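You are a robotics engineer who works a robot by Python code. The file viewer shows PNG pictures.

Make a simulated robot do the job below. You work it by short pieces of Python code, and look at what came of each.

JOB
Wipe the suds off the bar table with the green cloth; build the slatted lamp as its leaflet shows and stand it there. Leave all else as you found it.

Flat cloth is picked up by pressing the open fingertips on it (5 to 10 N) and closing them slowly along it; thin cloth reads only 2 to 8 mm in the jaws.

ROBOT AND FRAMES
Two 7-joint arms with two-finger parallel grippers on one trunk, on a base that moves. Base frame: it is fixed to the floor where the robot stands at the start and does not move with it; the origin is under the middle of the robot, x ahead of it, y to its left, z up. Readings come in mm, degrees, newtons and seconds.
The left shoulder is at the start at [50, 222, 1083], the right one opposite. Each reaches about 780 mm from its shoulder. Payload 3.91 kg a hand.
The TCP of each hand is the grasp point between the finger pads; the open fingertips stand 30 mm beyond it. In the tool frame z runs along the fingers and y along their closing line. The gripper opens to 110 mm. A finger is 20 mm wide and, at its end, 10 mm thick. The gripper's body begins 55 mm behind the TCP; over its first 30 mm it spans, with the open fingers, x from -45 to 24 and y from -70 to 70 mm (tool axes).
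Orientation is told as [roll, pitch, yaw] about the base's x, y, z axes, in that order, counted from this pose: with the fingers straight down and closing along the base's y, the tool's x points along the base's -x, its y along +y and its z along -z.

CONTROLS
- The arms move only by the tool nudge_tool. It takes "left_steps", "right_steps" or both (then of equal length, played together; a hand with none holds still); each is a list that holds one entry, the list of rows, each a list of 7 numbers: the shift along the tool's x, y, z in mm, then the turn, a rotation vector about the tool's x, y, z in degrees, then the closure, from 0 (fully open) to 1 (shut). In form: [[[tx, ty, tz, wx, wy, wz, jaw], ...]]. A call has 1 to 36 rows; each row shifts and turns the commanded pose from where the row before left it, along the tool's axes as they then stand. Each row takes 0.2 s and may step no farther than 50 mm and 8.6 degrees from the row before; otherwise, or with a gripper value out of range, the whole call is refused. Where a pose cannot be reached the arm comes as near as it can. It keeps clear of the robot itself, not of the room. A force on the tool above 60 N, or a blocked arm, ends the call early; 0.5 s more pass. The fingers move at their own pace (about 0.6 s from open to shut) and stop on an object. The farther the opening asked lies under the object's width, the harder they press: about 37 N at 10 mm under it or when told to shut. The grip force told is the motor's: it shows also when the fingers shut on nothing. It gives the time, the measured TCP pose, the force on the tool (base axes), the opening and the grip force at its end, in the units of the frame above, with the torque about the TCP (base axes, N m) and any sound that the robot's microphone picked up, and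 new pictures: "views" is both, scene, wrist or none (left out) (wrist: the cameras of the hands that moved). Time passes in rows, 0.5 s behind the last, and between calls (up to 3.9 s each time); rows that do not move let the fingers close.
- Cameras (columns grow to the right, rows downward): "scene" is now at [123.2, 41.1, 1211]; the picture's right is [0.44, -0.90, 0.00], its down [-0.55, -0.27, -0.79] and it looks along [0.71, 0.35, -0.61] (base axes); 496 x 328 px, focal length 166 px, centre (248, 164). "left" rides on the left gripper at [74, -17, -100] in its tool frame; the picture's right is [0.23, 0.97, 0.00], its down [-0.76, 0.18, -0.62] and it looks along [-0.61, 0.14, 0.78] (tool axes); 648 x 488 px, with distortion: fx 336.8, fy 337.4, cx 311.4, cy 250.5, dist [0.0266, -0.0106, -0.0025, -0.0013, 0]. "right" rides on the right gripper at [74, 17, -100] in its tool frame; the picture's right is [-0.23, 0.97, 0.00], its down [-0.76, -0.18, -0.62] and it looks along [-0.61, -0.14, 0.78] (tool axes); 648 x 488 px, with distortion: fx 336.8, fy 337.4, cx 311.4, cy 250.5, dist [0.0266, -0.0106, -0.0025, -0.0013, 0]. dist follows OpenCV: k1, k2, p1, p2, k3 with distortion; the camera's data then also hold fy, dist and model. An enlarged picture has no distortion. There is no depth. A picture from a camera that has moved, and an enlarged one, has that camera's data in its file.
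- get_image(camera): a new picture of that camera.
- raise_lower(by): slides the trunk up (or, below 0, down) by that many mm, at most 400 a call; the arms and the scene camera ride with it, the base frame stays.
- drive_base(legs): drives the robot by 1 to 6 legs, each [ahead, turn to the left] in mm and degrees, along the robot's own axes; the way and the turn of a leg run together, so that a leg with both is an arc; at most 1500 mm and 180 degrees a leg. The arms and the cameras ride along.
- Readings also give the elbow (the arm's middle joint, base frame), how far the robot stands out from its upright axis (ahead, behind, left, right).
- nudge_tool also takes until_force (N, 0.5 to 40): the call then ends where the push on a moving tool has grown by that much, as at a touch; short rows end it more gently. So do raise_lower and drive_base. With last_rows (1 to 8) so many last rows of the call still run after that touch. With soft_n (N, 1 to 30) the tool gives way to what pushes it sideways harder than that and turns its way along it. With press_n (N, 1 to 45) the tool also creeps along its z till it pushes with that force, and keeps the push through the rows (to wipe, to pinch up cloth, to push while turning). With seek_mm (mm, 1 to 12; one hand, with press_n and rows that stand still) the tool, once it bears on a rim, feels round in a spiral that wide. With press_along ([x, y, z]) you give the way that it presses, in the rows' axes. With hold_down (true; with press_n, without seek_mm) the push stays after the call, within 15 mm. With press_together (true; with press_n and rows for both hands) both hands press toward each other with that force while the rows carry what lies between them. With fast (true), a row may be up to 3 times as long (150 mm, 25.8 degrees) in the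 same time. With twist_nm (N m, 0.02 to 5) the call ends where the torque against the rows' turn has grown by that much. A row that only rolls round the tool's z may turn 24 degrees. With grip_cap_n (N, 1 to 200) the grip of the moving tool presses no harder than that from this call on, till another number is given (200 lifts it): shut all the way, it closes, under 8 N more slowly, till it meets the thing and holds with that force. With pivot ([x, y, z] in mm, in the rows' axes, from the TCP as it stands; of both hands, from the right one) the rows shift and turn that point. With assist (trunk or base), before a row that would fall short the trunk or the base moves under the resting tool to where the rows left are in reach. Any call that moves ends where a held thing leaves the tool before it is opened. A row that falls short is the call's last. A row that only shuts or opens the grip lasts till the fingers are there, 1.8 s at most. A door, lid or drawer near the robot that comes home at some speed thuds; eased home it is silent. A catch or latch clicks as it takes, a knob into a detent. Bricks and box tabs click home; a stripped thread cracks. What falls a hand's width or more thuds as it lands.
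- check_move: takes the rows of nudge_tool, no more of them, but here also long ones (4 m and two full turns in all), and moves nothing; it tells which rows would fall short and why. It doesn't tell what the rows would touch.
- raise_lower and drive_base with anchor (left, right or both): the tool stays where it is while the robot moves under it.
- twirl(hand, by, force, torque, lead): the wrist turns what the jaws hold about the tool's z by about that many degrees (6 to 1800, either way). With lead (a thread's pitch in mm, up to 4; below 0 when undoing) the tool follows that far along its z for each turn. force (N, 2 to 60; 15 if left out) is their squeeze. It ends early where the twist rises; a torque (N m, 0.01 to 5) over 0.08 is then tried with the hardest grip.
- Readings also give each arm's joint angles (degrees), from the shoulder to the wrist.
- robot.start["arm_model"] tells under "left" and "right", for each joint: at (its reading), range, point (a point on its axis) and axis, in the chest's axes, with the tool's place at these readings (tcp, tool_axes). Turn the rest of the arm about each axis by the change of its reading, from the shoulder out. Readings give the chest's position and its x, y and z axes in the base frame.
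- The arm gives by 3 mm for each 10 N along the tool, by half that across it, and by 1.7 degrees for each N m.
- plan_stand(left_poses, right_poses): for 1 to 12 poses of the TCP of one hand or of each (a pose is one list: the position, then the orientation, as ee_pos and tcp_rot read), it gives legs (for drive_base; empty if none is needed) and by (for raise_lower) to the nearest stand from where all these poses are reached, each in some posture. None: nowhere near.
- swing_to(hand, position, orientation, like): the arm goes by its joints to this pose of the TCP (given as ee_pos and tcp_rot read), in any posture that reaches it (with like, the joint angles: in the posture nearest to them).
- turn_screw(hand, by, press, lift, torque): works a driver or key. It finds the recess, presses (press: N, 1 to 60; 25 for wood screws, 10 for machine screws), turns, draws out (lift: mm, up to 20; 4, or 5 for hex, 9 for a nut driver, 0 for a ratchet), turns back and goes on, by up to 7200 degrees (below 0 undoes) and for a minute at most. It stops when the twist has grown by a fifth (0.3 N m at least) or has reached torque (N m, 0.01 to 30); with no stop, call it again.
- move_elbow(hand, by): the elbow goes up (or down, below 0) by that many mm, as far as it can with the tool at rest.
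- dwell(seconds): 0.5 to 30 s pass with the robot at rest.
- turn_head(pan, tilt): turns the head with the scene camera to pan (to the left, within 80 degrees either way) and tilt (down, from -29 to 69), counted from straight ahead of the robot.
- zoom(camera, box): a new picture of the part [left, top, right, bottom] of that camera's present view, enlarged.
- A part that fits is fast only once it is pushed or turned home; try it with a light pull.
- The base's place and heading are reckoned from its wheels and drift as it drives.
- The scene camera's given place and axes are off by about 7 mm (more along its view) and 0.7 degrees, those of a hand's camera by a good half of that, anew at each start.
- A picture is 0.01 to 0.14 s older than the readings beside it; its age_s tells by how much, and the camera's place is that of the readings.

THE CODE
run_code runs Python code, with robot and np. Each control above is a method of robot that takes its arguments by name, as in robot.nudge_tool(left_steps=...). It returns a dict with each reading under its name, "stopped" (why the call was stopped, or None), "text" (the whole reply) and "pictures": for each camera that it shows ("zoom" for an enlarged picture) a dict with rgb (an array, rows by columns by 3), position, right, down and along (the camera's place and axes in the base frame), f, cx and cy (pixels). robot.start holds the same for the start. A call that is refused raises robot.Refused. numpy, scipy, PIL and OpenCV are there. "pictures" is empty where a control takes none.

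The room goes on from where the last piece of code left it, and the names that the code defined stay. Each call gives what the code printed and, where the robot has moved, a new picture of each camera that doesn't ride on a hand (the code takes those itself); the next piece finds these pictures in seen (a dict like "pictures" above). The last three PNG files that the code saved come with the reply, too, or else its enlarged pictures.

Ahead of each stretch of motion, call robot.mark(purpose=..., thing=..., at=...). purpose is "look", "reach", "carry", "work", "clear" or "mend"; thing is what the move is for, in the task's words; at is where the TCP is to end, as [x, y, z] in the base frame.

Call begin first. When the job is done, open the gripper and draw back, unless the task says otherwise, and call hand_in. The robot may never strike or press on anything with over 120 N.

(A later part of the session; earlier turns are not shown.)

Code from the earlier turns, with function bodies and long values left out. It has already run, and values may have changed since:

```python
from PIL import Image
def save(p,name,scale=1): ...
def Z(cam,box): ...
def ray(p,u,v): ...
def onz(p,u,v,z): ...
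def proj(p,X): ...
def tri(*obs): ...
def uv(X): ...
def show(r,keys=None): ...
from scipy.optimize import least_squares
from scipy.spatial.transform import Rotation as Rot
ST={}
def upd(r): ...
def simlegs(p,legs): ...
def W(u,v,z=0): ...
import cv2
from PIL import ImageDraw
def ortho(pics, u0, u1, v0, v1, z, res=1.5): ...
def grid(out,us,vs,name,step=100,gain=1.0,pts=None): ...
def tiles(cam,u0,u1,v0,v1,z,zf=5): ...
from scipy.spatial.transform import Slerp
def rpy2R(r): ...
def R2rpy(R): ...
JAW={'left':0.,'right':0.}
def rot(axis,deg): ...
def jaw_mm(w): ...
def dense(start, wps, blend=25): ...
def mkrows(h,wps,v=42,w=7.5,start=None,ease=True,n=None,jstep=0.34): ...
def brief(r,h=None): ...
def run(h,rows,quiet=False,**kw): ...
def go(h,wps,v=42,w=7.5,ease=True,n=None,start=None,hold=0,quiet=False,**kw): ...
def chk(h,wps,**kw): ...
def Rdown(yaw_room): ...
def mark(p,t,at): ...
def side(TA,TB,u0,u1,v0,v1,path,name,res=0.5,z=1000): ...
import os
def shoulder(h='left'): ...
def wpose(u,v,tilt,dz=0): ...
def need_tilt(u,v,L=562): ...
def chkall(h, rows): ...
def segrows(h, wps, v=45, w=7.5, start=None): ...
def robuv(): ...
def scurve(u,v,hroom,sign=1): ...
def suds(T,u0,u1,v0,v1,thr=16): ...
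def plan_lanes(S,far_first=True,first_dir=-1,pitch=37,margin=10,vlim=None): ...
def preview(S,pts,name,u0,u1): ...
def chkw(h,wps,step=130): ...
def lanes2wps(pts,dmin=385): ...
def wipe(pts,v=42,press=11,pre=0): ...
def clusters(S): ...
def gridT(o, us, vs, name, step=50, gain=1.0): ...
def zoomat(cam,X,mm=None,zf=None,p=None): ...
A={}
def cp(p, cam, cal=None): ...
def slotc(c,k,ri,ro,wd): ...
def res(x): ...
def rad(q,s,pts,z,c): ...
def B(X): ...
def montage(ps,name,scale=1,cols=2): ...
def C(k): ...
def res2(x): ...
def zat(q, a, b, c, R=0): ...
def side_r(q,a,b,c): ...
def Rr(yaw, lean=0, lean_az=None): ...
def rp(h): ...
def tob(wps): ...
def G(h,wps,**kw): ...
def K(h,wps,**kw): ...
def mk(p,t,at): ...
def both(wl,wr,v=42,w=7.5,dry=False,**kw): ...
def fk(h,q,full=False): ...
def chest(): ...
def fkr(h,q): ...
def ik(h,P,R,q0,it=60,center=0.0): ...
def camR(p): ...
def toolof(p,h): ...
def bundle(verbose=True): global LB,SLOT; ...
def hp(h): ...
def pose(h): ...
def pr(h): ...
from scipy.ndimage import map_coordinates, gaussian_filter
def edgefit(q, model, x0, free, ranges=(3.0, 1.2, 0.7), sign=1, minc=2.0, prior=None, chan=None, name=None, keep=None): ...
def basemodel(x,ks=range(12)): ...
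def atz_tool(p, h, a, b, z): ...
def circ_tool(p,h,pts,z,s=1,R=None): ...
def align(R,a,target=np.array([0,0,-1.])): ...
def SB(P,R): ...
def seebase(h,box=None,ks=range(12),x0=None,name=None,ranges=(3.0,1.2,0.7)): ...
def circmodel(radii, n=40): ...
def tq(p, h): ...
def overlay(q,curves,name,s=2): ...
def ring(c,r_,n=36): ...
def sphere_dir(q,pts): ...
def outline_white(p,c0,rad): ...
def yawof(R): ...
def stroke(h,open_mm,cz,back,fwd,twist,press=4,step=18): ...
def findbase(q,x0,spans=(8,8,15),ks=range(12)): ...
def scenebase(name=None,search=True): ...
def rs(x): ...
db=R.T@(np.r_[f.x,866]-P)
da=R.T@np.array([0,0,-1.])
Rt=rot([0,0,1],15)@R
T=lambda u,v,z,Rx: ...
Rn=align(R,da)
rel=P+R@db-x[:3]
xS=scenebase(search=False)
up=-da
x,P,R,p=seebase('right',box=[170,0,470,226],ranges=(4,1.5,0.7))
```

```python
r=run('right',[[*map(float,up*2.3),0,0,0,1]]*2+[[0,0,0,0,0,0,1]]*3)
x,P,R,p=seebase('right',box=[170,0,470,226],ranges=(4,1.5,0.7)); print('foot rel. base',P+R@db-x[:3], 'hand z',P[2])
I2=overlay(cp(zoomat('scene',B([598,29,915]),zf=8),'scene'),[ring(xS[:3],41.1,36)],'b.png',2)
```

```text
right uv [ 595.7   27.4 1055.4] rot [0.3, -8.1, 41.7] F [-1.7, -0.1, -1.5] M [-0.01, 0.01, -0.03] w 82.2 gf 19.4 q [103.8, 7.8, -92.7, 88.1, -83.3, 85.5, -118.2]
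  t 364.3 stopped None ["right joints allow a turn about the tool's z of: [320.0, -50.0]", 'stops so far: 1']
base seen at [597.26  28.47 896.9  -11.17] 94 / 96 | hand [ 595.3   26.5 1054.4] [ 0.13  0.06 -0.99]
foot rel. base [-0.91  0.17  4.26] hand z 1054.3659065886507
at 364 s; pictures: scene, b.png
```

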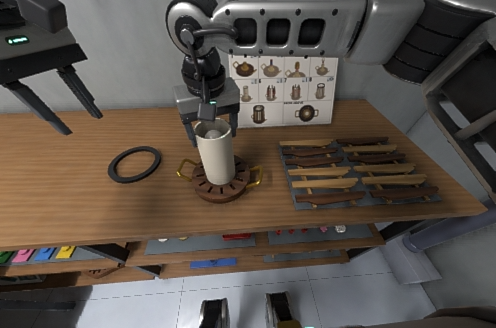

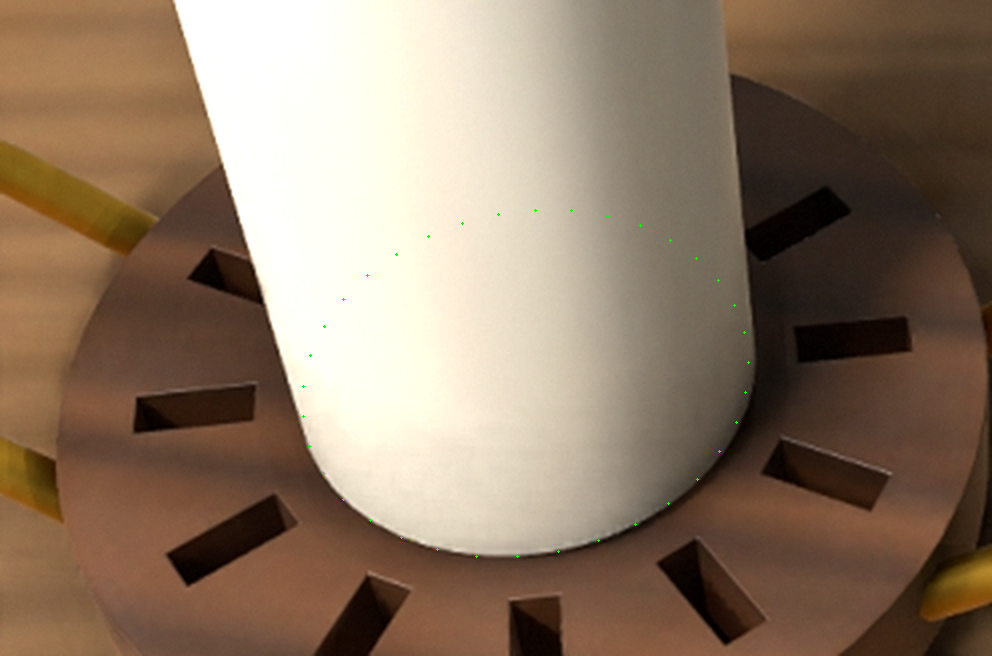

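```python
mk('work','press the white tube onto the collar',T(x[0],x[1],x[2],Rn))
Rn=align(R,da)
r=G('right',[(T(x[0],x[1],x[2]+17,Rn),Rn)],start=SB(P,R),v=8,ease=False,grip_cap_n=30)
x,P,R,p=seebase('right',box=[170,0,470,226],ranges=(4,1.5,0.7)); rel=P+R@db-x[:3]; print('foot rel. base',rel,R@da)
I1=overlay(cp(zoomat('scene',B([598,29,915]),zf=8),'scene'),[ring(xS[:3]+rel-[0,0,2],41.1,36)],'a.png',2)
I3=overlay(cp(p,'right'),[ring(P+R@db-[0,0,2],41.1,36)],'b.png',1.5)
```

```text
right uv [ 597.7   27.8 1067.5] rot [0.3, -8.1, 41.7] F [0.5, 1.3, -1.3] M [-0.02, 0.0, 0.01] w 82.1 gf 29.2 q [104.9, 7.6, -91.7, 87.0, -82.2, 86.8, -119.0]
  t 365.2 stopped None ["right joints allow a turn about the tool's z of: [320.0, -50.0]", 'stops so far: 1']
base seen at [598.06  29.42 898.39 -11.31] 85 / 89 | hand [ 597.5   27.4 1068.8] [ 0.13  0.05 -0.99]
foot rel. base [ 0.5  -0.07 17.15] [ 0.  0. -1.]
at 365 s; pictures: scene, a.png, b.png
```

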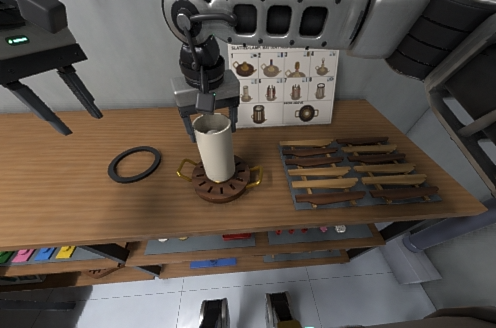

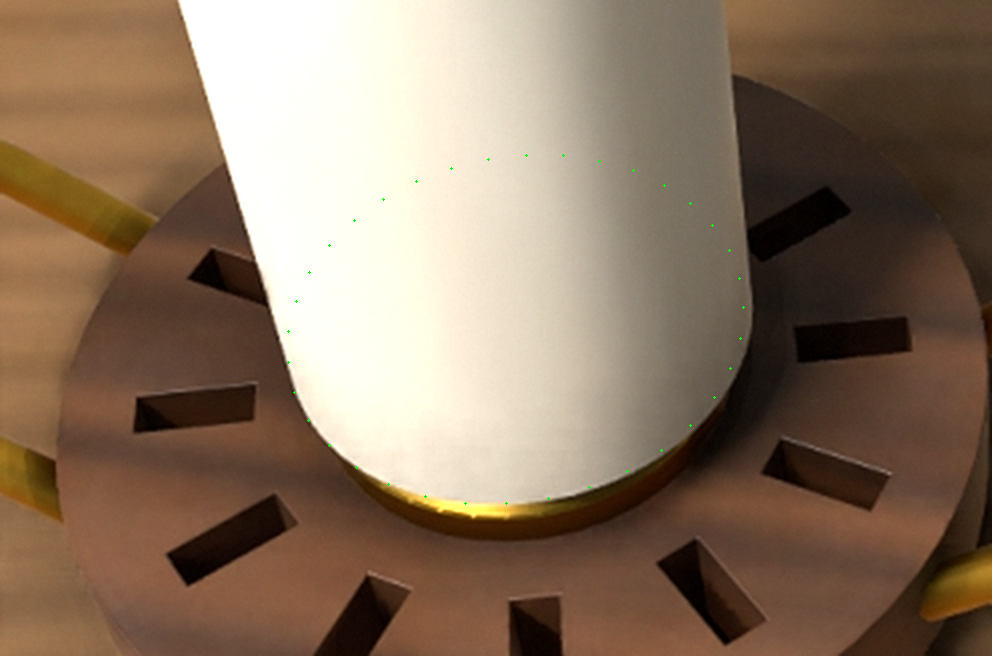

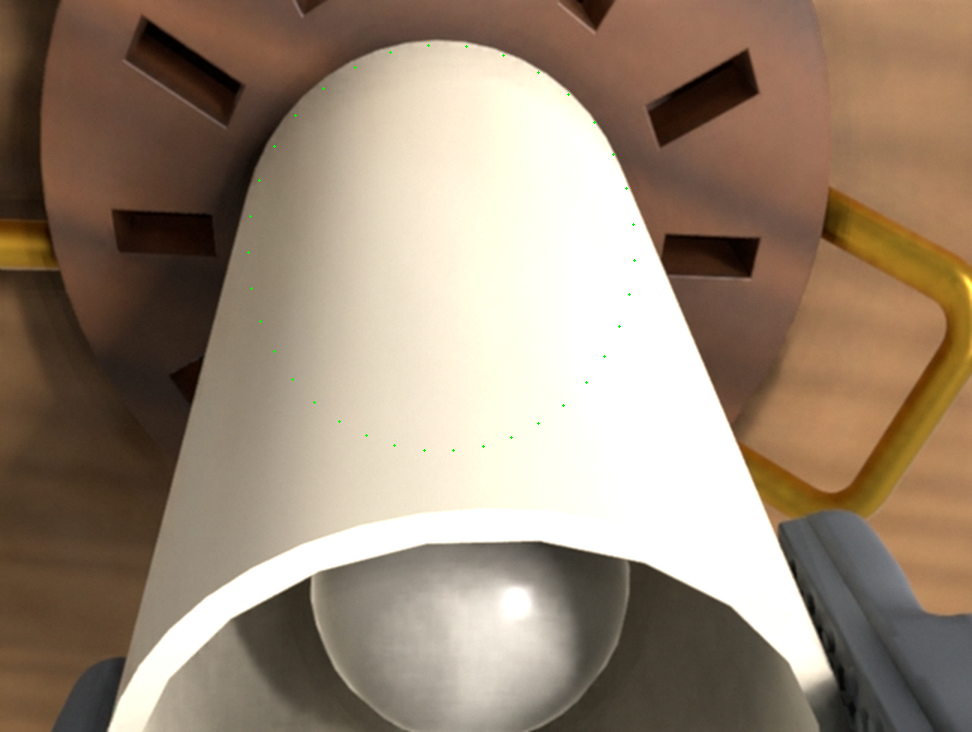

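```python
Rn=align(R,da)
r=G('right',[(T(x[0]+0.8,x[1]+0.7,x[2]+14,Rn),Rn),(T(x[0]+0.8,x[1]+0.7,x[2]+2,Rn),Rn)],start=SB(P,R),v=5,ease=False,quiet=True)
r=run('right',[[0,0,0,0,0,0,1]]*12,press_n=32,press_along=[float(a) for a in da])
x,P,R,p=seebase('right',box=[170,0,470,226],ranges=(4,1.5,0.7)); z0=(P+R@db-x[:3]); print('foot rel. base',z0)
I2=overlay(cp(zoomat('scene',B([598,29,915]),zf=8),'scene'),[ring(xS[:3],41.1,36)],'a.png',2)
for i in range(8):
    Fz=ST['right_contact_force'][2]
    if Fz<-3.2: break
    s=float(np.clip((Fz+3.5)*0.45,1.0,9))
    r=run('right',[[*map(float,up*s),0,0,0,1]]+[[0,0,0,0,0,0,1]]*3,quiet=True)
    x,P,R,p=seebase('right',box=[170,0,470,226],ranges=(4,1.5,0.7)); z1=(P+R@db-x[:3]); print('up',round(s,1),'F',r['right_contact_force'],'foot',z1)
    if z1[2]-z0[2]>2: break
I2=overlay(cp(zoomat('scene',B([598,29,915]),zf=8),'scene'),[ring(xS[:3],41.1,36)],'b.png',2)
```

```text
right uv [ 597.4   27.7 1046.3] rot [0.1, -8.8, 41.3] F [0.0, -2.8, 29.4] M [-0.17, -0.17, -0.25] w 82.1 gf 28.9 q [103.0, 7.4, -93.4, 87.9, -84.8, 84.8, -117.5]
  t 369.0 stopped None ["right joints allow a turn about the tool's z of: [290.0, -50.0]", 'stops so far: 1']
base seen at [599.17  29.11 896.71 -11.29] 90 / 93 | hand [ 598.    27.8 1046.5] [ 0.15  0.05 -0.99]
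foot rel. base [ 2.41  0.36 -3.44]
base seen at [598.8   30.83 897.32 -11.27] 90 / 94 | hand [ 598.6   29.6 1046.7] [ 0.14  0.05 -0.99]
up 9.0 F [-1.0, -1.2, 11.5] foot [ 2.79  0.3  -3.82]
base seen at [598.43  29.14 897.3  -11.33] 93 / 97 | hand [ 598.5   28.4 1047.2] [ 0.13  0.04 -0.99]
up 6.8 F [0.3, 1.6, 0.4] foot [ 1.35 -0.12 -3.28]
base seen at [599.57  29.45 897.52 -11.38] 94 / 97 | hand [ 599.9   28.7 1048. ] [ 0.13  0.05 -0.99]
up 1.8 F [-0.5, 0.8, -1.4] foot [ 1.07  0.01 -2.77]
base seen at [598.74  29.26 897.17 -11.31] 92 / 96 | hand [ 599.1   28.7 1048.5] [ 0.13  0.04 -0.99]
up 1.0 F [-0.7, 0.4, -2.7] foot [ 1.08 -0.01 -1.88]
base seen at [598.08  29.12 898.97 -11.25] 90 / 95 | hand [ 598.5   28.7 1051.9] [ 0.13  0.04 -0.99]
up 1.0 F [-0.4, 0.3, -1.6] foot [ 1.15 -0.   -0.25]
at 374 s; pictures: scene, a.png, b.png
```

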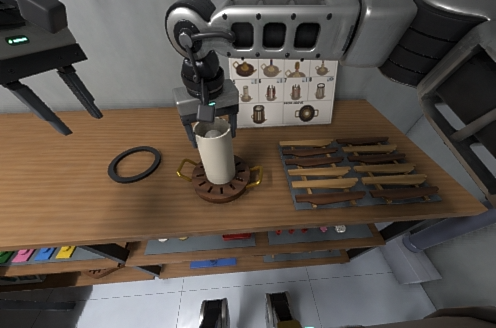

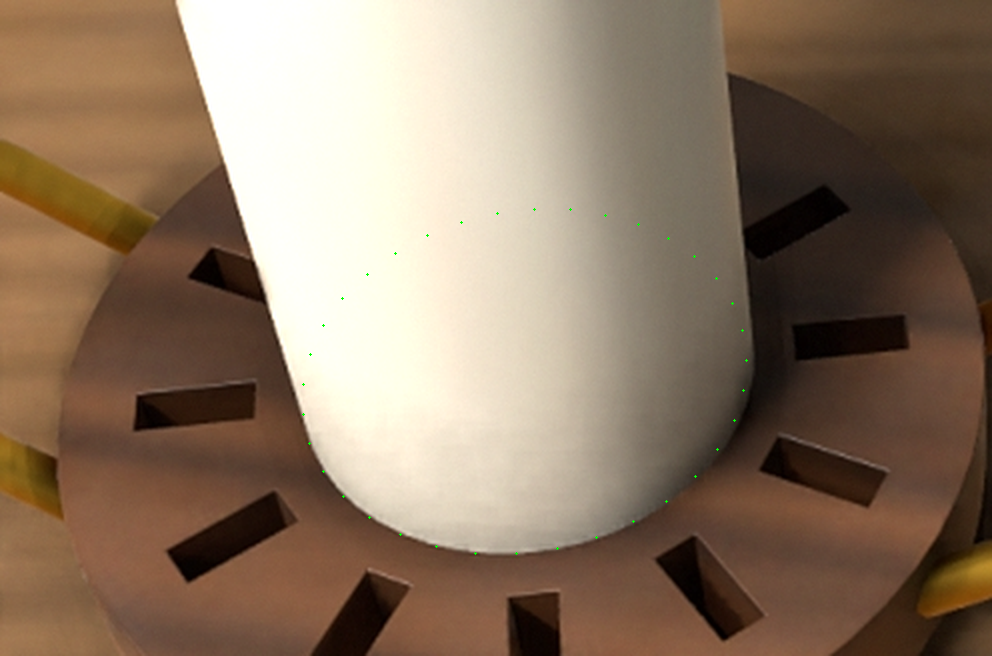

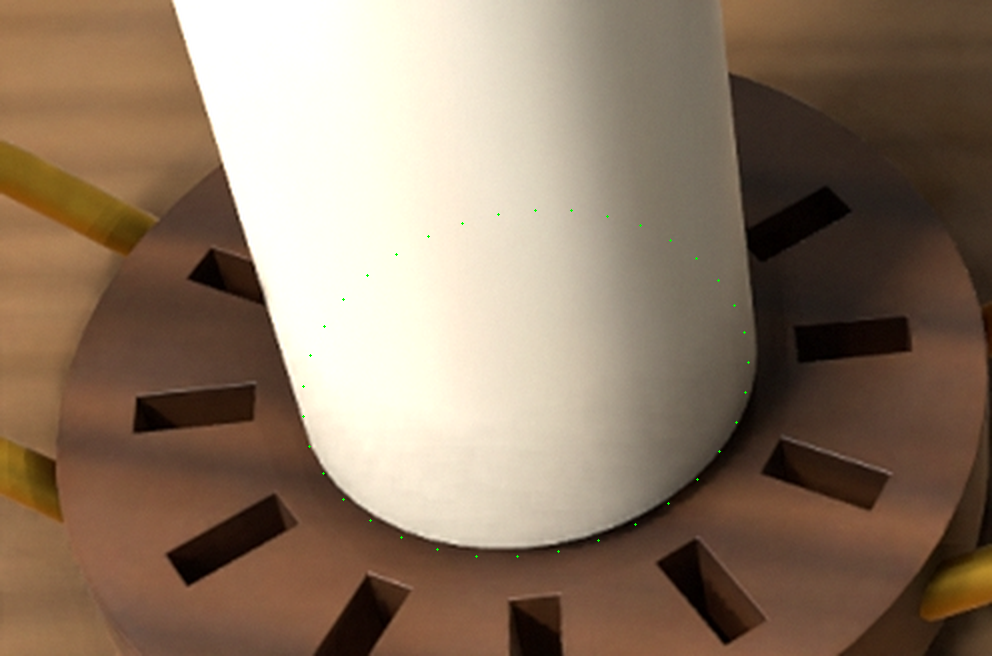

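```python
for i in range(3):
    r=run('right',[[*map(float,da*1.4),0,0,0,1]]+[[0,0,0,0,0,0,1]]*2,quiet=True)
    x,P,R,p=seebase('right',box=[170,0,470,226],ranges=(4,1.5,0.7)); z1=(P+R@db-x[:3]); print('F',r['right_contact_force'],'foot',z1)
r=run('right',[[0,0,0,0,0,0,1]]*6,press_n=15,press_along=[float(a) for a in da])
x,P,R,p=seebase('right',box=[170,0,470,226],ranges=(4,1.5,0.7)); z1=(P+R@db-x[:3]); print('foot',z1)
print(r['text'])
# plan the slat poses meanwhile
def Rax(z,xv):
    z=np.array(z,float);z/=np.linalg.norm(z); xv=np.array(xv,float); xv=xv-z*(xv@z); xv/=np.linalg.norm(xv); return np.c_[xv,np.cross(z,xv),z]
def Rh(az,el=0): return Rax([np.cos(np.radians(az))*np.cos(np.radians(el)),np.sin(np.radians(az))*np.cos(np.radians(el)),np.sin(np.radians(el))],[0,0,-1])
qr=np.array(ST['right_joint angles'])
for P_ in [(490,-195,900),(725,-195,900),(490,-400,900),(725,-400,900)]:
    q,e,el=ik('right',np.array(P_,float),Rr(-90),[100,30,-90,90,-80,90,-40],120,0.3); print(P_,q.round(),round(e,1),el.round())
q1,e,el=ik('right',np.array((600,-300,960),float),Rr(-90),[100,30,-90,90,-80,90,-40],120,0.3)
for H_,az in [((560,-140,1030),15),((560,-140,1030),35),((550,-130,1030),55),((540,-130,1030),80),((600,-160,1030),20)]:
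    q=q1.copy(); sl=Slerp([0,1],Rot.from_matrix([Rr(-90),Rh(az)])); mx=0; qs=[]
    for t in np.linspace(0,1,16):
        q,e,el=ik('right',np.array((600,-300,960))*(1-t)+np.array(H_)*t,sl(t).as_matrix(),q,12,0.1); mx=max(mx,e); qs.append(q)
    print(H_,az,'turn',np.degrees(Rot.from_matrix(Rr(-90).T@Rh(az)).magnitude()).round(),q.round(),round(mx,1),el.round(),np.abs(np.diff(qs,axis=0)).max(0).round())
```

```text
base seen at [598.71  28.65 897.68 -11.29] 94 / 96 | hand [ 599.6   28.3 1049.1] [ 0.13  0.04 -0.99]
F [-0.5, 0.3, -2.2] foot [ 1.31 -0.01 -1.76]
base seen at [598.52  28.98 897.49 -11.18] 94 / 98 | hand [ 598.7   28.5 1047.5] [ 0.13  0.04 -0.99]
F [0.7, 0.5, -1.0] foot [ 1.12  0.03 -3.19]
base seen at [599.3   29.14 898.98 -11.25] 91 / 97 | hand [ 598.8   28.7 1048.8] [ 0.13  0.04 -0.99]
F [-0.3, 0.8, -1.9] foot [ 1.05  0.08 -3.38]
right uv [ 596.2   27.7 1047.3] rot [0.0, -8.5, 41.8] F [-1.8, -2.9, 12.8] M [0.06, -0.16, -0.01] w 82.0 gf 28.5 q [102.9, 7.3, -93.1, 87.8, -84.5, 85.2, -118.1]
  t 377.0 stopped None ["right joints allow a turn about the tool's z of: [290.0, -50.0]", 'stops so far: 1']
base seen at [598.59  29.15 897.17 -11.17] 92 / 96 | hand [ 597.5   28.4 1046.7] [ 0.14  0.05 -0.99]
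foot [ 1.1   0.1  -3.65]
time: 377.0
left_ee_pos: [411.1, 416.5, 1149.9]
left_tcp_rot: [0.0, -0.2, 82.4]
left_contact_force: [0.6, -0.3, 0.6]
left_mean force: [0.17, -0.07, 0.08]
left_moment: [0.01, 0.0, -0.02]
left_grip_width: 40.4
left_grip_force: 0.0
left_joint angles: [114.9, 57.5, -87.1, 108.8, -69.0, 108.0, -66.0]
left_elbow: [169.5, 541.9, 1245.6]
right_ee_pos: [541.4, 251.2, 1047.3]
right_tcp_rot: [0.0, -8.5, 41.8]
right_contact_force: [-1.8, -2.9, 12.8]
right_mean force: [-1.5, -1.92, 11.72]
right_moment: [0.06, -0.16, -0.01]
right_grip_width: 82.0
right_grip_force: 28.5
right_joint angles: [102.9, 7.3, -93.1, 87.8, -84.5, 85.2, -118.1]
right_elbow: [569.7, -48.8, 1232.8]
right joints allow a turn about the tool's z of: [290.0, -50.0]
trunk travel left (down, up): [-412.0, 71.0]
robot x, y, heading: [162.3, 34.0, 23.2]
stands out: [474.0, 293.0, 526.0, 294.0]
chest position: [160.1, 34.6, 1169.5]
chest axes: [[0.9183, 0.3958, 0.0013], [-0.3958, 0.9183, 0.0003], [-0.0011, -0.0008, 1.0]]
head pan, tilt: [-5.1, 47.9]
stops so far: 1
(490, -195, 900) [  81.   53.  -97.  129. -103.   82.  -11.] 0.0 [ 416. -471. 1132.]
(725, -195, 900) [ 85.  27. -96.  65. -91.  80. -50.] 0.0 [ 493. -361. 1138.]
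(490, -400, 900) [ 50.  88. -65. 122. -99.  78. -55.] 0.0 [ 249. -546. 1154.]
(725, -400, 900) [ 82.  45. -92.  57. -91.  81. -77.] 0.0 [ 443. -443. 1135.]
(560, -140, 1030) 15 turn 129.0 [ 127.  -19. -147.  144. -164.  112.    6.] 114.1 [ 448. -138. 1319.] [ 9. 15. 14.  6.  8.  4. 13.]
(560, -140, 1030) 35 turn 142.0 [  60.   75. -105.  144. -164.   66.  -76.] 310.1 [ 301. -532. 1114.] [ 7.  4.  3.  7. 11.  3.  4.]
(550, -130, 1030) 55 turn 155.0 [  11.   65.  -37.  135. -148.    1. -156.] 65.5 [ 264. -514. 1035.] [29. 16. 28.  7. 11. 11. 40.]
(540, -130, 1030) 80 turn 173.0 [  81.   71. -108.  120. -160.  -33. -132.] 10.9 [ 336. -522. 1140.] [32.  5. 32.  8. 15. 13. 25.]
(600, -160, 1030) 20 turn 132.0 [ 124.    9. -147.  144. -164.   98.  -17.] 95.8 [ 472. -282. 1318.] [ 8. 13. 13.  5. 10.  4.  9.]
at 377 s; pictures: scene, 711_zoom.png, 713_zoom.png, 715_zoom.png
```

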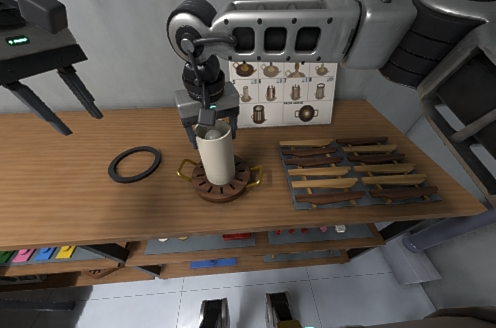

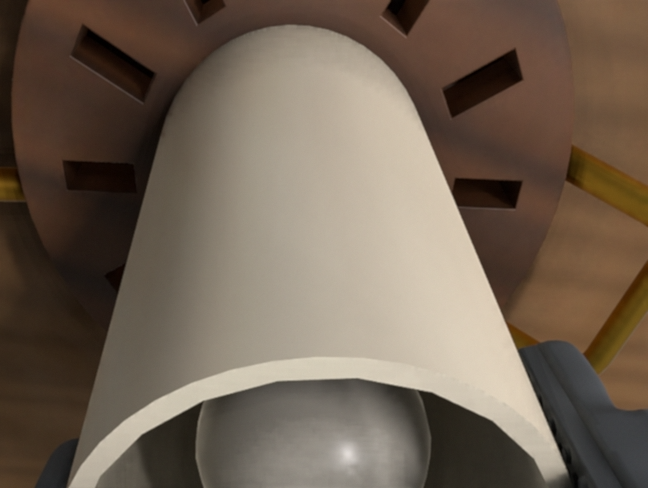

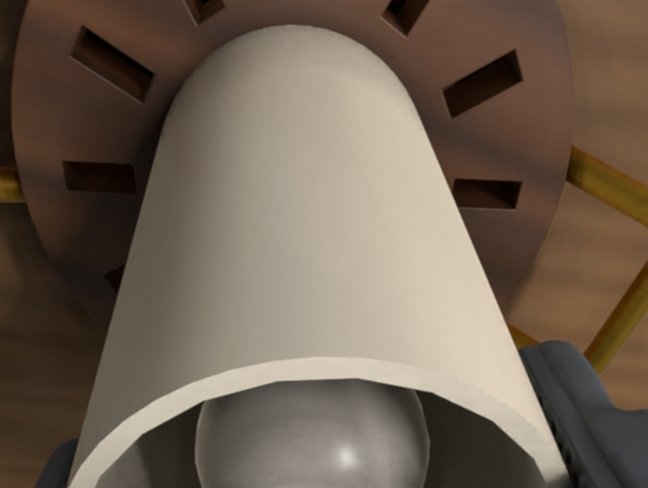

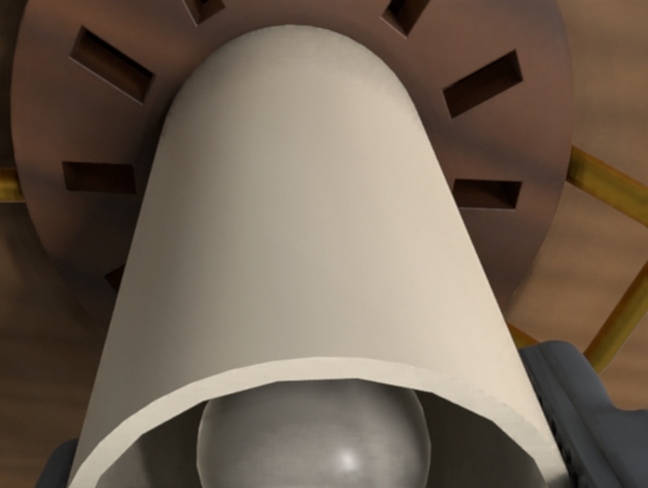

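```python
A['Ss1']=Z('scene',[272,160,372,226]); A['Ss2']=Z('scene',[272,128,355,183]); A['Ss3']=Z('scene',[350,155,450,221]); A['Ss4']=Z('scene',[328,128,418,187]); A['Ss5']=Z('scene',[290,178,373,233])
def orthoR(q,u0,u1,v0,v1,z,res):
    us=np.arange(u0,u1,-res); vs=np.arange(v0,v1,-res); vv,uu=np.meshgrid(vs,us); X=np.stack([uu,vv,0*uu+z],-1)
    m=proj(q,X).astype(np.float32)-0.5; o=cv2.remap(q['rgb'],m[...,0],m[...,1],cv2.INTER_CUBIC)
    return o.transpose(1,0,2),us,vs
ims=[]
for k in ('Ss2','Rbul2'):
    o,us,vs=orthoR(C(k),760,620,-165,-385,885,0.2); gridT(o,us,vs,'t.png',step=10 if 0 else 20,gain=1.7); ims.append(np.array(Image.open('t.png')))
Image.fromarray(np.vstack(ims)).save('a.png')
o,us,vs=orthoR(C('Ss1'),620,480,-165,-385,885,0.2); gridT(o,us,vs,'b.png',step=20,gain=1.7); os.remove('t.png')
```

```text
at 377 s; pictures: a.png, b.png
```

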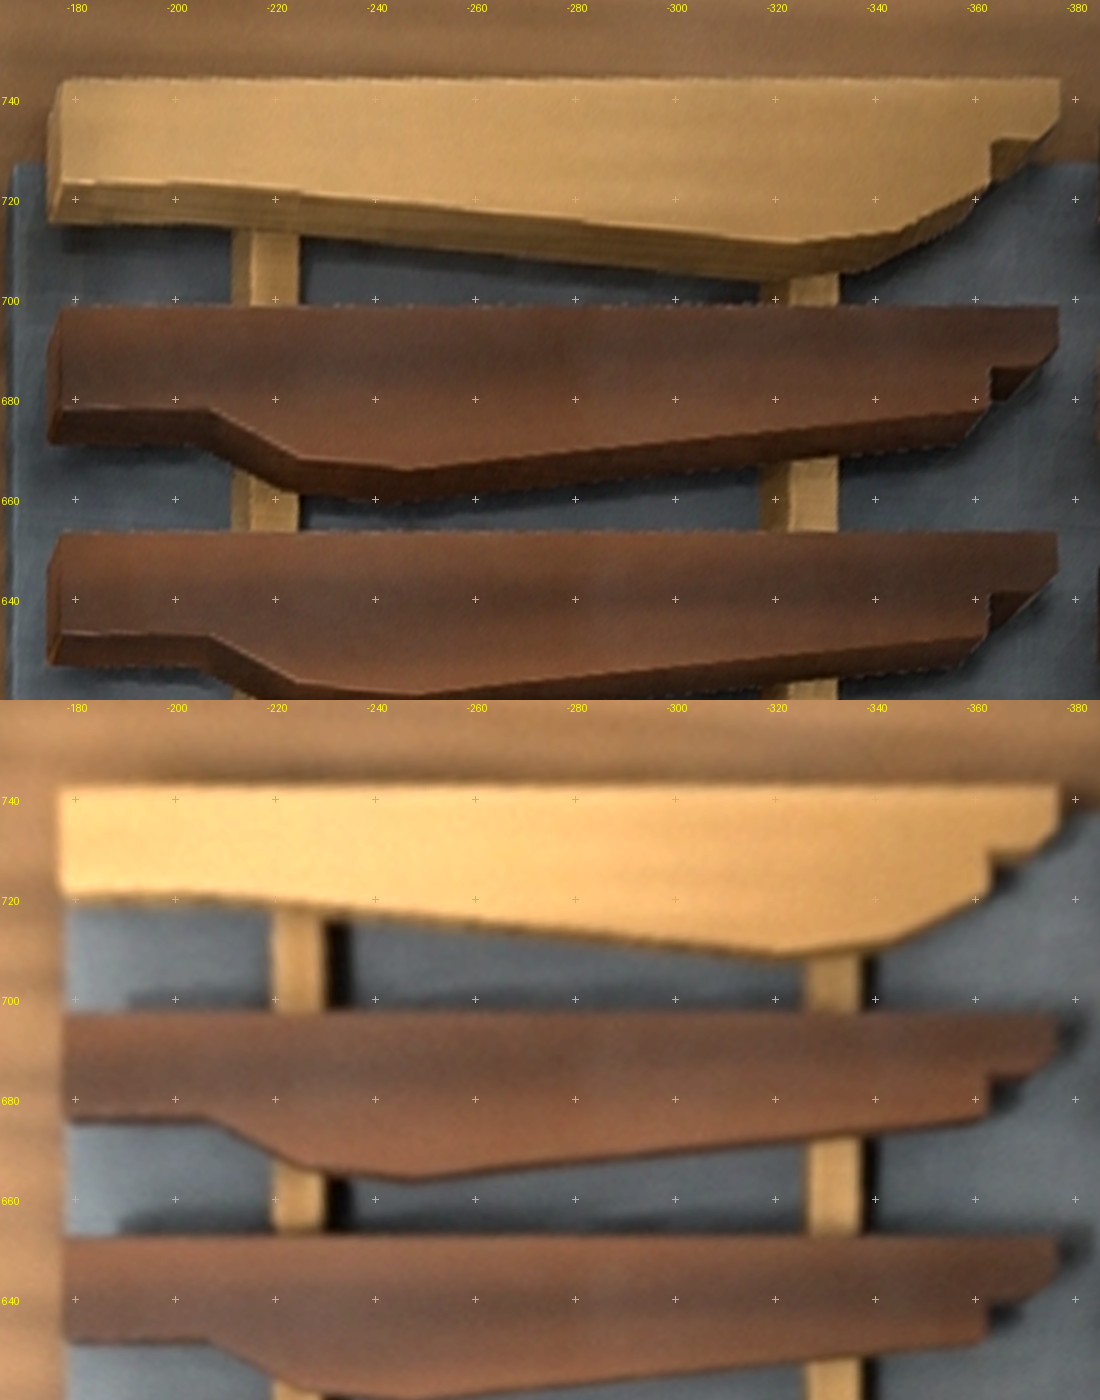

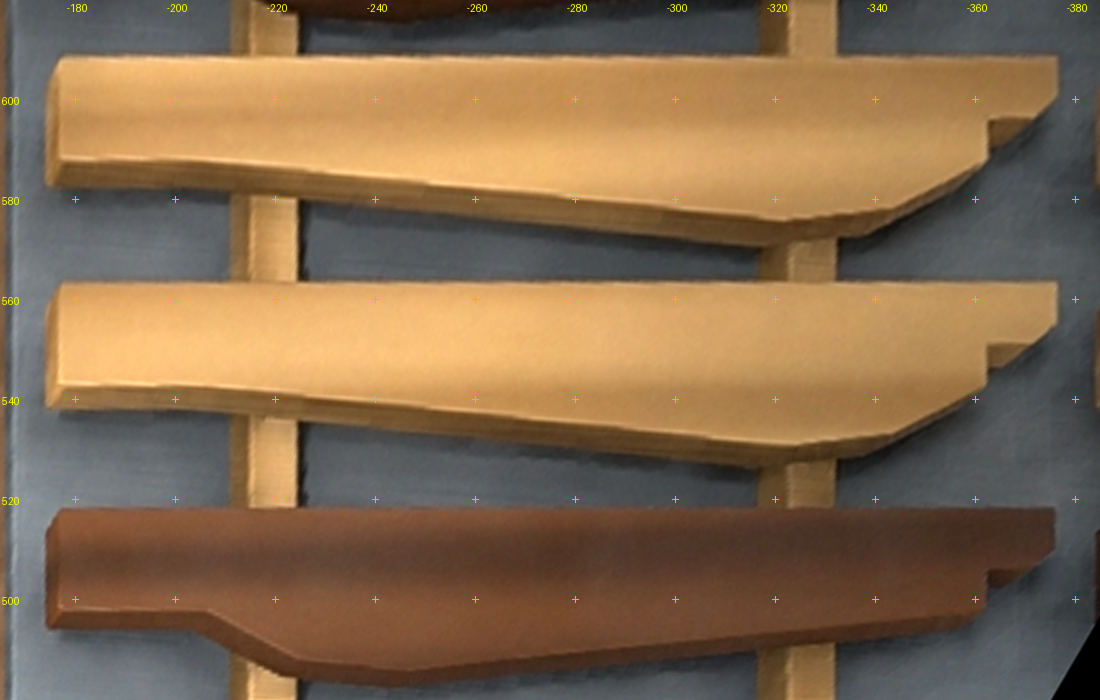

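```python
TH=7.3; SLEN=198.7
PROF={'dark':np.array([(0,0),(0,20.3),(29.5,20.3),(47,30.3),(69,32.3),(185.2,20.3),(185.2,12.3),(194,12.3),(SLEN,7.7),(SLEN,0)]),
      'light':np.array([(0,0),(0,20.3),(24,20.3),(147,32.3),(166,30.3),(185.2,20.3),(185.2,12.3),(194,12.3),(SLEN,7.7),(SLEN,0)])}
# slat frame: columns r (outward), a (to the top), n ; origin: bottom, inner edge, mid thickness
RS0=np.array([[-1,0,0],[0,-1,0],[0,0,1.]]).T
GR=np.array([10.15,15,21.7])           # right TCP in the slat frame
RR_=RS0.T@Rr(-90)                       # right tool axes in the slat frame
GL=np.array([10.15,SLEN+2,0]); RL_=np.array([[1,0,0],[0,0,1.],[0,-1,0]]).T
RL_=np.c_[[1,0,0],np.cross([0,-1,0],[1,0,0]),[0,-1,0]].astype(float)
def slatR(psi,e):
    a=np.array([np.cos(np.radians(psi))*np.cos(np.radians(e)),np.sin(np.radians(psi))*np.cos(np.radians(e)),np.sin(np.radians(e))]); r_=np.array([np.cos(np.radians(psi-90)),np.sin(np.radians(psi-90)),0])
    return np.c_[r_,a,np.cross(r_,a)]
def simpath(h,q,wps,start,n=8):
    pp,RR=start; mx=0; qs=[np.array(q,float)]
    for P_,R_ in wps:
        sl=Slerp([0,1],Rot.from_matrix([RR,R_]))
        for t in np.linspace(0,1,n+1)[1:]:
            q,e,el=ik(h,pp*(1-t)+np.array(P_)*t,sl(t).as_matrix(),q,8,0.05); mx=max(mx,e); qs.append(q)
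        pp,RR=np.array(P_,float),R_
    return q,mx,el,np.array(qs)
qpk,e,el=ik('right',np.array((600,-300,960),float),Rr(-90),[100,30,-90,90,-80,90,-40],120,0.3)
ql0,e,el=ik('left',np.array((590,-40,1230),float),Rr(200),[115,15,-100,80,-65,90,90],120,0.3)
for HP_,psi,e_ in [((620,-220,1000),125,55),((620,-220,1000),110,45),((620,-220,1000),140,60),((600,-230,1000),125,45),((600,-200,1000),125,65),((590,-240,1000),100,50)]:
    Rs_=slatR(psi,e_); O=np.array(HP_)-Rs_@GR
    q,mx,el,qs=simpath('right',qpk,[(HP_,Rs_@RR_)],(np.array((600,-300,960.)),Rr(-90)),16)
    PL=O+Rs_@GL; q2,mx2,el2,qs2=simpath('left',ql0,[(PL,Rs_@RL_)],(np.array((590,-40,1230.)),Rr(200)))
    print(psi,e_,'R',q.round(),round(mx,1),el.round(),'| L',PL.round(),q2.round(),round(mx2,1),el2.round())
```

```text
125 55 R [  91.   46. -103.   69.  -31.   92.   75.] 0.0 [ 443. -445. 1164.] | L [ 549. -118. 1140.] [ 126.   15. -101.  108.  -79.   51.  130.] 0.0 [ 448.  255. 1335.]
110 45 R [ 92.  54. -99.  85. -43.  77.  93.] 0.0 [ 411. -477. 1168.] | L [ 570.  -82. 1116.] [113.  29. -98. 113. -82.  42. 106.] 0.0 [ 459.  325. 1266.]
140 60 R [  91.   35. -108.   55.  -28.  108.   61.] 0.0 [ 475. -400. 1161.] | L [ 534. -148. 1150.] [ 134.    3. -102.  100.  -72.   57.  146.] 0.0 [ 427.  194. 1369.]
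125 45 R [  94.   52. -101.   82.  -42.   87.   81.] 0.0 [ 421. -468. 1174.] | L [ 516. -110. 1116.] [ 125.   19. -103.  124. -103.   43.  154.] 0.0 [ 447.  279. 1327.]
125 65 R [  88.   46. -103.   72.  -23.   91.   73.] 0.0 [ 440. -448. 1152.] | L [ 544. -120. 1159.] [128.  10. -98.  98. -66.  63. 121.] 0.0 [ 445.  230. 1345.]
100 50 R [ 89.  66. -97.  96. -41.  69.  98.] 0.0 [ 360. -512. 1160.] | L [ 566. -106. 1128.] [111.  22. -93. 103. -69.  50.  89.] 0.0 [ 473.  294. 1265.]
at 377 s; pictures: none, as the robot has not moved
```

```python
ROWS=[518.2,563.2,608.2,653.1,698.0,742.9]; COLV=[-177.2,-385.5]; ZS=882.3
KIND={(0,0):'dark',(0,1):'light',(0,2):'light',(0,3):'dark',(0,4):'dark',(0,5):'light',(1,0):'dark',(1,1):'light',(1,2):'light',(1,3):'dark',(1,4):'light',(1,5):'dark'}
def pickP(c): return np.array([ROWS[c[1]],COLV[c[0]],ZS])+RS0@GR
JO=jaw_mm(31)
P,R=hp('right'); mk('clear','white tube',P+[0,0,80])
r=run('right',[[0,0,-3,0,0,0,jaw_mm(90)],[0,0,-5,0,0,0,jaw_mm(100)]],quiet=True,grip_cap_n=200)
c=(0,0); mk('reach','dark slat',pickP(c))
P,R=hp('right')
r=G('right',[((P[0]-3,P[1],1115),R,jaw_mm(100)),((550,-150,1085),Rr(-45),jaw_mm(50)),(pickP(c)+[0,0,90],Rr(-90),JO),(pickP(c)+[0,0,45],Rr(-90),JO)],w=8.2,views='wrist'); pr('right')
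A['Rs1']=Z('right',[170,60,470,286]); 
montage([r['pictures']['right'],A['Rs1'],zoomat('scene',B([598,29,960]),zf=3.5)],'a.png')
```

```text
right uv [ 507.3 -191.1  949.4] rot [-0.3, 0.0, -67.9] F [-0.3, -0.6, 0.3] M [0.01, -0.01, -0.02] w 31.7 gf 0.0 q [99.6, 50.1, -107.6, 126.9, -91.1, 78.3, -12.7]
  t 381.8 stopped None ["right joints allow a turn about the tool's z of: [180.0, -160.0]", 'stops so far: 1']
  cam-pose right [ 505.3 -192.8  949.8] z [-0. -0. -1.] yaw -90.3
at 382 s; pictures: scene, a.png
```

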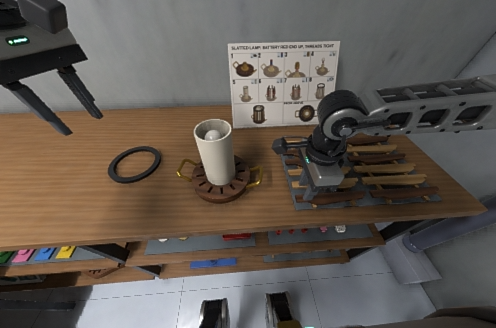

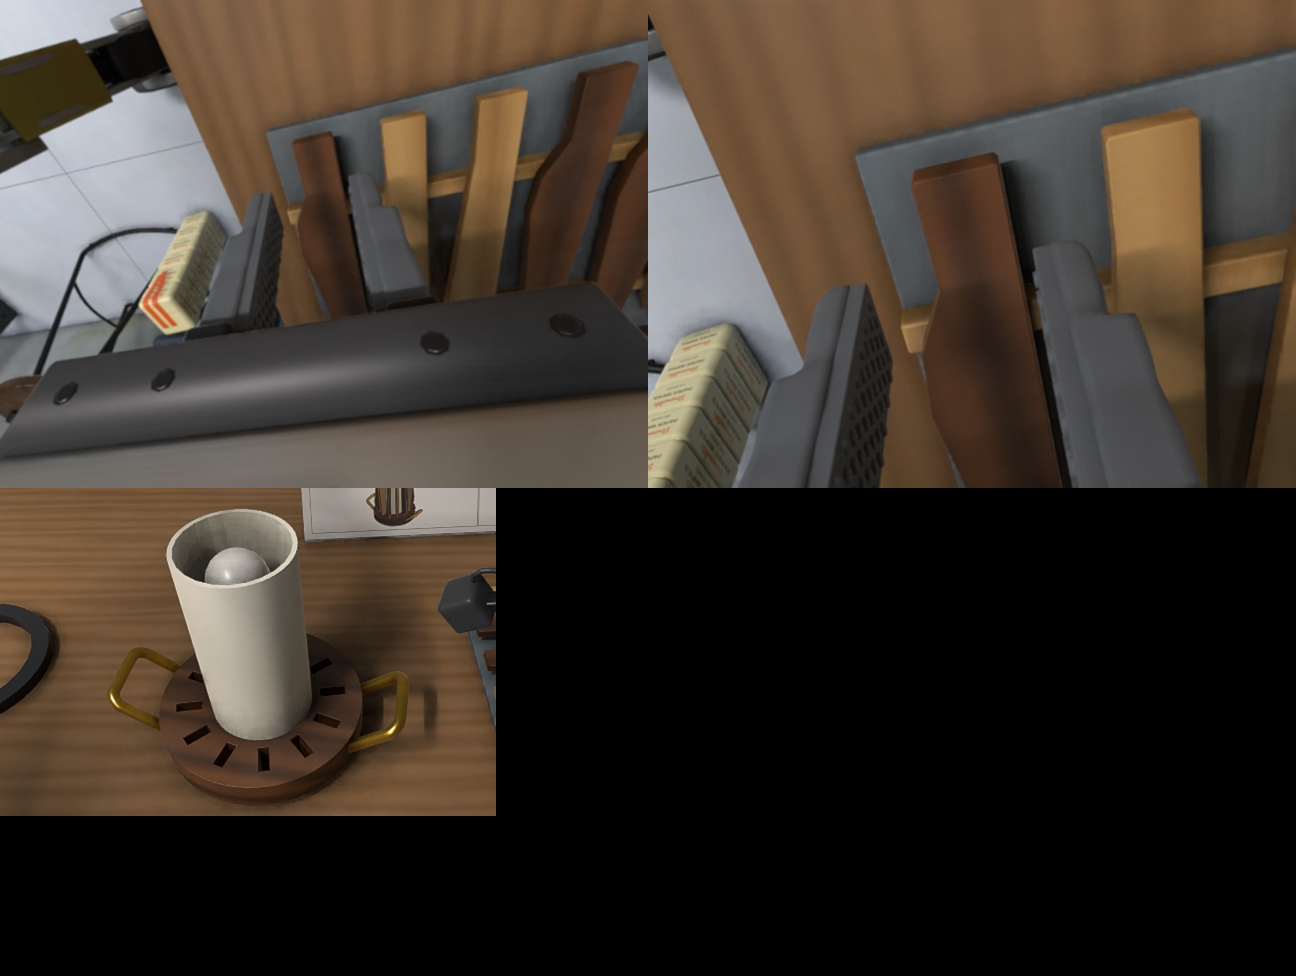

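```python
def slat_edges(kind,step=4.0,smin=-1,smax=999):
    pf=PROF[kind]; out=[]   # (point, tangent, normal1, normal2) in the slat frame
    n=len(pf); ns=[]
    for i in range(n):
        a,b=pf[i],pf[(i+1)%n]; d=b-a; L=np.linalg.norm(d); t=np.array([d[1],d[0],0])/L; nn=np.array([t[1],-t[0],0]); ns.append(nn)
        m=max(int(L/step),2)
        for f_ in (np.arange(m)+.5)/m:
            if L>6 and (f_*L<1.5 or (1-f_)*L<1.5): continue
            s,w=a+d*f_
            for sg in (1,-1): out.append((np.array([w,s,sg*TH/2]),t,nn,np.array([0,0,sg*1.])))
    for i in range(n):
        s,w=pf[i]
        if ns[i]@ns[i-1]<0.8:
            for z in (-2,-0.7,0.7,2): out.append((np.array([w,s,z]),np.array([0,0,1.]),ns[i],ns[i-1]))
    E=np.array(out); return E[(E[:,0,1]>=smin)&(E[:,0,1]<=smax)]
def fit_edges(qs,parts,x0,posef,prior,ranges=(3,1.5,0.8),sil_only=False,minc=0.05,mask=None):
    # qs: corrected pictures; parts: list of edge arrays; posef(x)->list of (O,R) for them
    x=np.array(x0,float); G_=[np.log(np.stack([gaussian_filter(q['rgb'][...,k].astype(float),0.9) for k in range(3)],-1)+8) for q in qs]
    for rg in ranges:
        obs=[]
        for qi,(q,g) in enumerate(zip(qs,G_)):
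            h,w=g.shape[:2]
            for pi,(E,(O,R_)) in enumerate(zip(parts,posef(x))):
                Pw=O+E[:,0]@R_.T; vw=q['position']-Pw; dist=np.linalg.norm(vw,axis=1); vw/=dist[:,None]
                f1=((E[:,2]@R_.T)*vw).sum(1); f2=((E[:,3]@R_.T)*vw).sum(1)
                vis=(f1*f2<0) if sil_only else ((f1*f2<0)|((f1>0.15)&(f2>0.15)))
                c=proj(q,Pw); t=proj(q,Pw+E[:,1]@R_.T*0.5)-c; tl=np.linalg.norm(t,axis=1); nn=np.c_[t[:,1],-t[:,0]]/tl[:,None]
                ppm=q['f']/((Pw-q['position'])@q['along']); vis&=(ppm>0)
                s=np.linspace(-1,1,41); S=s[None]*(rg*ppm[:,None]+1); pts=c[:,None]+S[...,None]*nn[:,None]
                vis&=(pts[...,0].min(1)>2)&(pts[...,0].max(1)<w-2)&(pts[...,1].min(1)>2)&(pts[...,1].max(1)<h-2)
                if mask is not None: vis&=mask(qi,q,c,Pw)
                def samp(o): 
                    pp=pts+o*nn[:,None]; return np.stack([map_coordinates(g[...,k],[pp[...,1]-.5,pp[...,0]-.5],order=1,mode='nearest') for k in range(3)],-1)
                d=np.linalg.norm(samp(1.2)-samp(-1.2),axis=-1); sc=np.minimum(d,0.35+0.3*d)*np.exp(-0.5*(s/0.9)**2)[None]
                pk=np.zeros_like(d,bool); pk[:,1:-1]=(d[:,1:-1]>=d[:,:-2])&(d[:,1:-1]>=d[:,2:]); sc=np.where(pk,sc,0)
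                i=sc.argmax(1); ar=np.arange(len(i)); vis&=sc[ar,i]>minc
                obs.append((qi,pi,E[vis,0],pts[ar,i][vis],nn[vis]/ppm[vis,None]))
        def rs(y):
            ps=posef(y); out=[((proj(qs[qi],ps[pi][0]+Pl@ps[pi][1].T)-e)*nn).sum(1)/0.2 for qi,pi,Pl,e,nn in obs if len(Pl)]
            out=np.concatenate(out); k=max(rg,0.8); out=np.sign(out)*k*np.sqrt(np.log1p((out/k)**2))
            return np.r_[out,(y-x0)/np.array(prior)]
        f=least_squares(rs,x); x=f.x
    r_=f.fun[:-len(x)]; return x,int((np.abs(r_)<1.1).sum()),len(r_)
def draw_slat(q,kinds,poses,s=1.0,gain=1.5):
    I=Image.fromarray(np.clip(q['rgb']*gain,0,255).astype(np.uint8)); 
    if s!=1: I=I.resize((int(I.width*s),int(I.height*s)),Image.LANCZOS)
    d=ImageDraw.Draw(I)
    for kind,(O,R_) in zip(kinds,poses):
        E=slat_edges(kind,3); Pw=O+E[:,0]@R_.T; vw=q['position']-Pw; vis=(((E[:,2]@R_.T)*vw).sum(1)>0)|(((E[:,3]@R_.T)*vw).sum(1)>0)
        for a,b in proj(q,Pw[vis])*s: d.rectangle([a-1,b-1,a,b],fill=(0,255,0))
    return I
def finger_mask(p,h,w):
    # True where a pixel is not covered by the hand's own fingers or body
    q=cp(p,h); P,R=toolof(p,h); H_,W_=p['rgb'].shape[:2]; m=np.ones((H_,W_),np.uint8)
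    boxes=[((-11,11),(sg*(w/2+0.5),sg*(w/2+13)),(5,31)) for sg in (1,-1)]+[((-11,11),(sg*(w/2+0.5),sg*(w/2+18)),(-56,9)) for sg in (1,-1)]+[((-30,22),(-72,72),(-70,-53))]
    for bx,by,bz in boxes:
        pts=proj(q,np.array([P+R@[a,b,c_] for a in bx for b in by for c_ in bz])); cv2.fillConvexPoly(m,cv2.convexHull(np.clip(pts,-5000,5000).astype(np.int32)),0)
    return m
def maskfn(ms): return lambda qi,q,c,Pw: ms[qi][np.clip(c[:,1].astype(int),0,ms[qi].shape[0]-1),np.clip(c[:,0].astype(int),0,ms[qi].shape[1]-1)]>0
def see_pick(c):
    p=Z('right',[190,70,450,266]); q=cp(p,'right'); P,R=toolof(p,'right')
    O0=np.array([ROWS[c[1]],COLV[c[0]],ZS]); pf=lambda x:[(O0+x[:3],rot([0,0,1],x[3])@RS0)]
    x,ni,n=fit_edges([q],[slat_edges(KIND[c],2,smax=90)],np.zeros(4),pf,[3,3,1.0,1],ranges=(4,2,1,0.6),mask=maskfn([finger_mask(p,'right',ST['right_grip_width'])]))
    print('slat',c,'offset',x.round(2),ni,'/',n); return pf(x)[0],P,R,draw_slat(q,[KIND[c]],pf(x))
(O,Rs_),P,R,I=see_pick(c); I.resize((972,732)).save('a.png')
```

```text
slat (0, 0) offset [ 0.29  0.46  2.22 -0.03] 87 / 96
at 382 s; pictures: a.png
```

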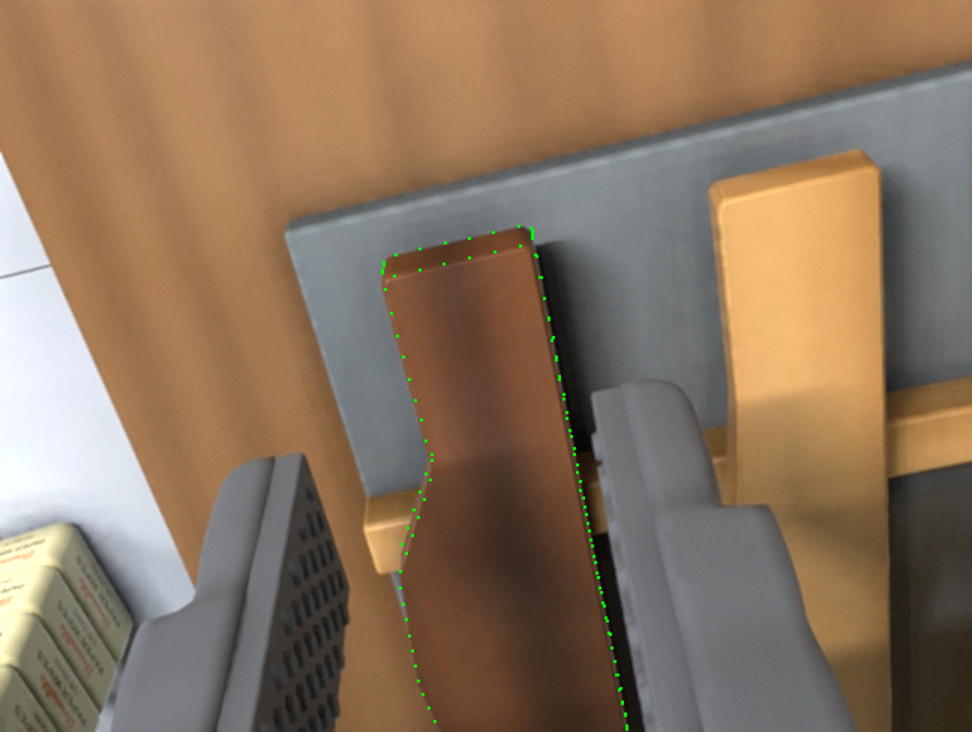

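```python
HP_=np.array([590,-235,1000.]); RH=slatR(105,52); OH=HP_-RH@GR
JL=jaw_mm(36)
def Z0row(j): return [0,0,0,0,0,0,float(j)]
def play(a,b_,**kw):
    n=max(len(a),len(b_)); a=a+[Z0row(a[-1][6])]*(n-len(a)); b_=b_+[Z0row(b_[-1][6])]*(n-len(b_))
    for i in range(0,n,36):
        r=upd(robot.nudge_tool(left_steps=[a[i:i+36]],right_steps=[b_[i:i+36]],**kw)); JAW['left']=a[i:i+36][-1][6]; JAW['right']=b_[i:i+36][-1][6]
        if r['stopped'] or 'out of reach' in r['text']: print('!!!!'); brief(r); raise RuntimeError('ended early')
    return r
def chk2(a,b_):
    n=max(len(a),len(b_)); a=a+[Z0row(a[-1][6])]*(n-len(a)); b_=b_+[Z0row(b_[-1][6])]*(n-len(b_))
    t=robot.check_move(left_steps=[a[:36]],right_steps=[b_[:36]])['text']
    if 'every row' not in t: print(n,t[:600]); return False
    return True
def grab_right(c,O,Rs_,P,R):
    Pg=O+Rs_@GR; Pg[2]=O[2]+GR[2]+0.5; Rg=Rs_@RR_
    mk('reach',KIND[c]+' slat',Pg)
    r=G('right',[(Pg+[0,0,22],Rg),(Pg,Rg)],start=SB(P,R),v=20,quiet=True)
    if r['stopped'] or abs(r['right_contact_force'][2])>4: brief(r,'right'); raise RuntimeError('touch')
    r=run('right',[Z0row(1)],quiet=True); print('right grip',r['right_grip_width'],r['right_grip_force'],r['right_contact_force'])
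    if not 17.5<r['right_grip_width']<22: raise RuntimeError('grip')
def to_handover_right():
    P,R=hp('right'); Rg=RH@RR_; sl=Slerp([0,1],Rot.from_matrix([R,Rg]))
    mid=P*0.35+HP_*0.65; mid[2]=995
    return mkrows('right',tob([(P+[0,0,35],R,1),(mid,sl(0.4).as_matrix(),1),(HP_,Rg,1)]),w=8.3,start=SB(P,R))
PLpre=OH+RH@(GL+[0,55,0]); RLH=RH@RL_
grab_right(c,O,Rs_,P,R)
b_=to_handover_right(); a=mkrows('left',tob([(PLpre,RLH,JL)]),w=8.3); print(len(a),len(b_))
if chk2(a,b_):
    mk('carry','dark slat to the left hand',HP_)
    r=play(a,b_,views='wrist'); brief(r)
    montage([r['pictures']['left'],r['pictures']['right'],zoomat('scene',B(OH+RH@[10,100,0]),zf=2.2)],'a.png')
```

```text
right grip 19.9 36.8 [-0.1, -0.6, -1.1]
18 22
left uv [ 548.8  -77.5 1176.1] rot [38.0, -0.1, -143.0] F [0.5, -0.2, -0.2] M [-0.03, 0.01, 0.0] w 35.6 gf 0.1 q [128.2, 25.6, -103.1, 107.1, -55.7, 47.1, 89.6]
right uv [ 591.  -235.5 1000.2] rot [0.1, -52.1, 127.2] F [-0.2, -0.3, 0.2] M [-0.03, 0.04, -0.05] w 19.9 gf 36.9 q [99.0, 62.1, -112.6, 91.8, -31.5, 69.8, 86.8]
  t 388.5 stopped None ["left joints allow a turn about the tool's z of: [270.0, -150.0]", "right joints allow a turn about the tool's z of: [100.0, -270.0]", 'stops so far: 1']
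at 388 s; pictures: scene, a.png
```

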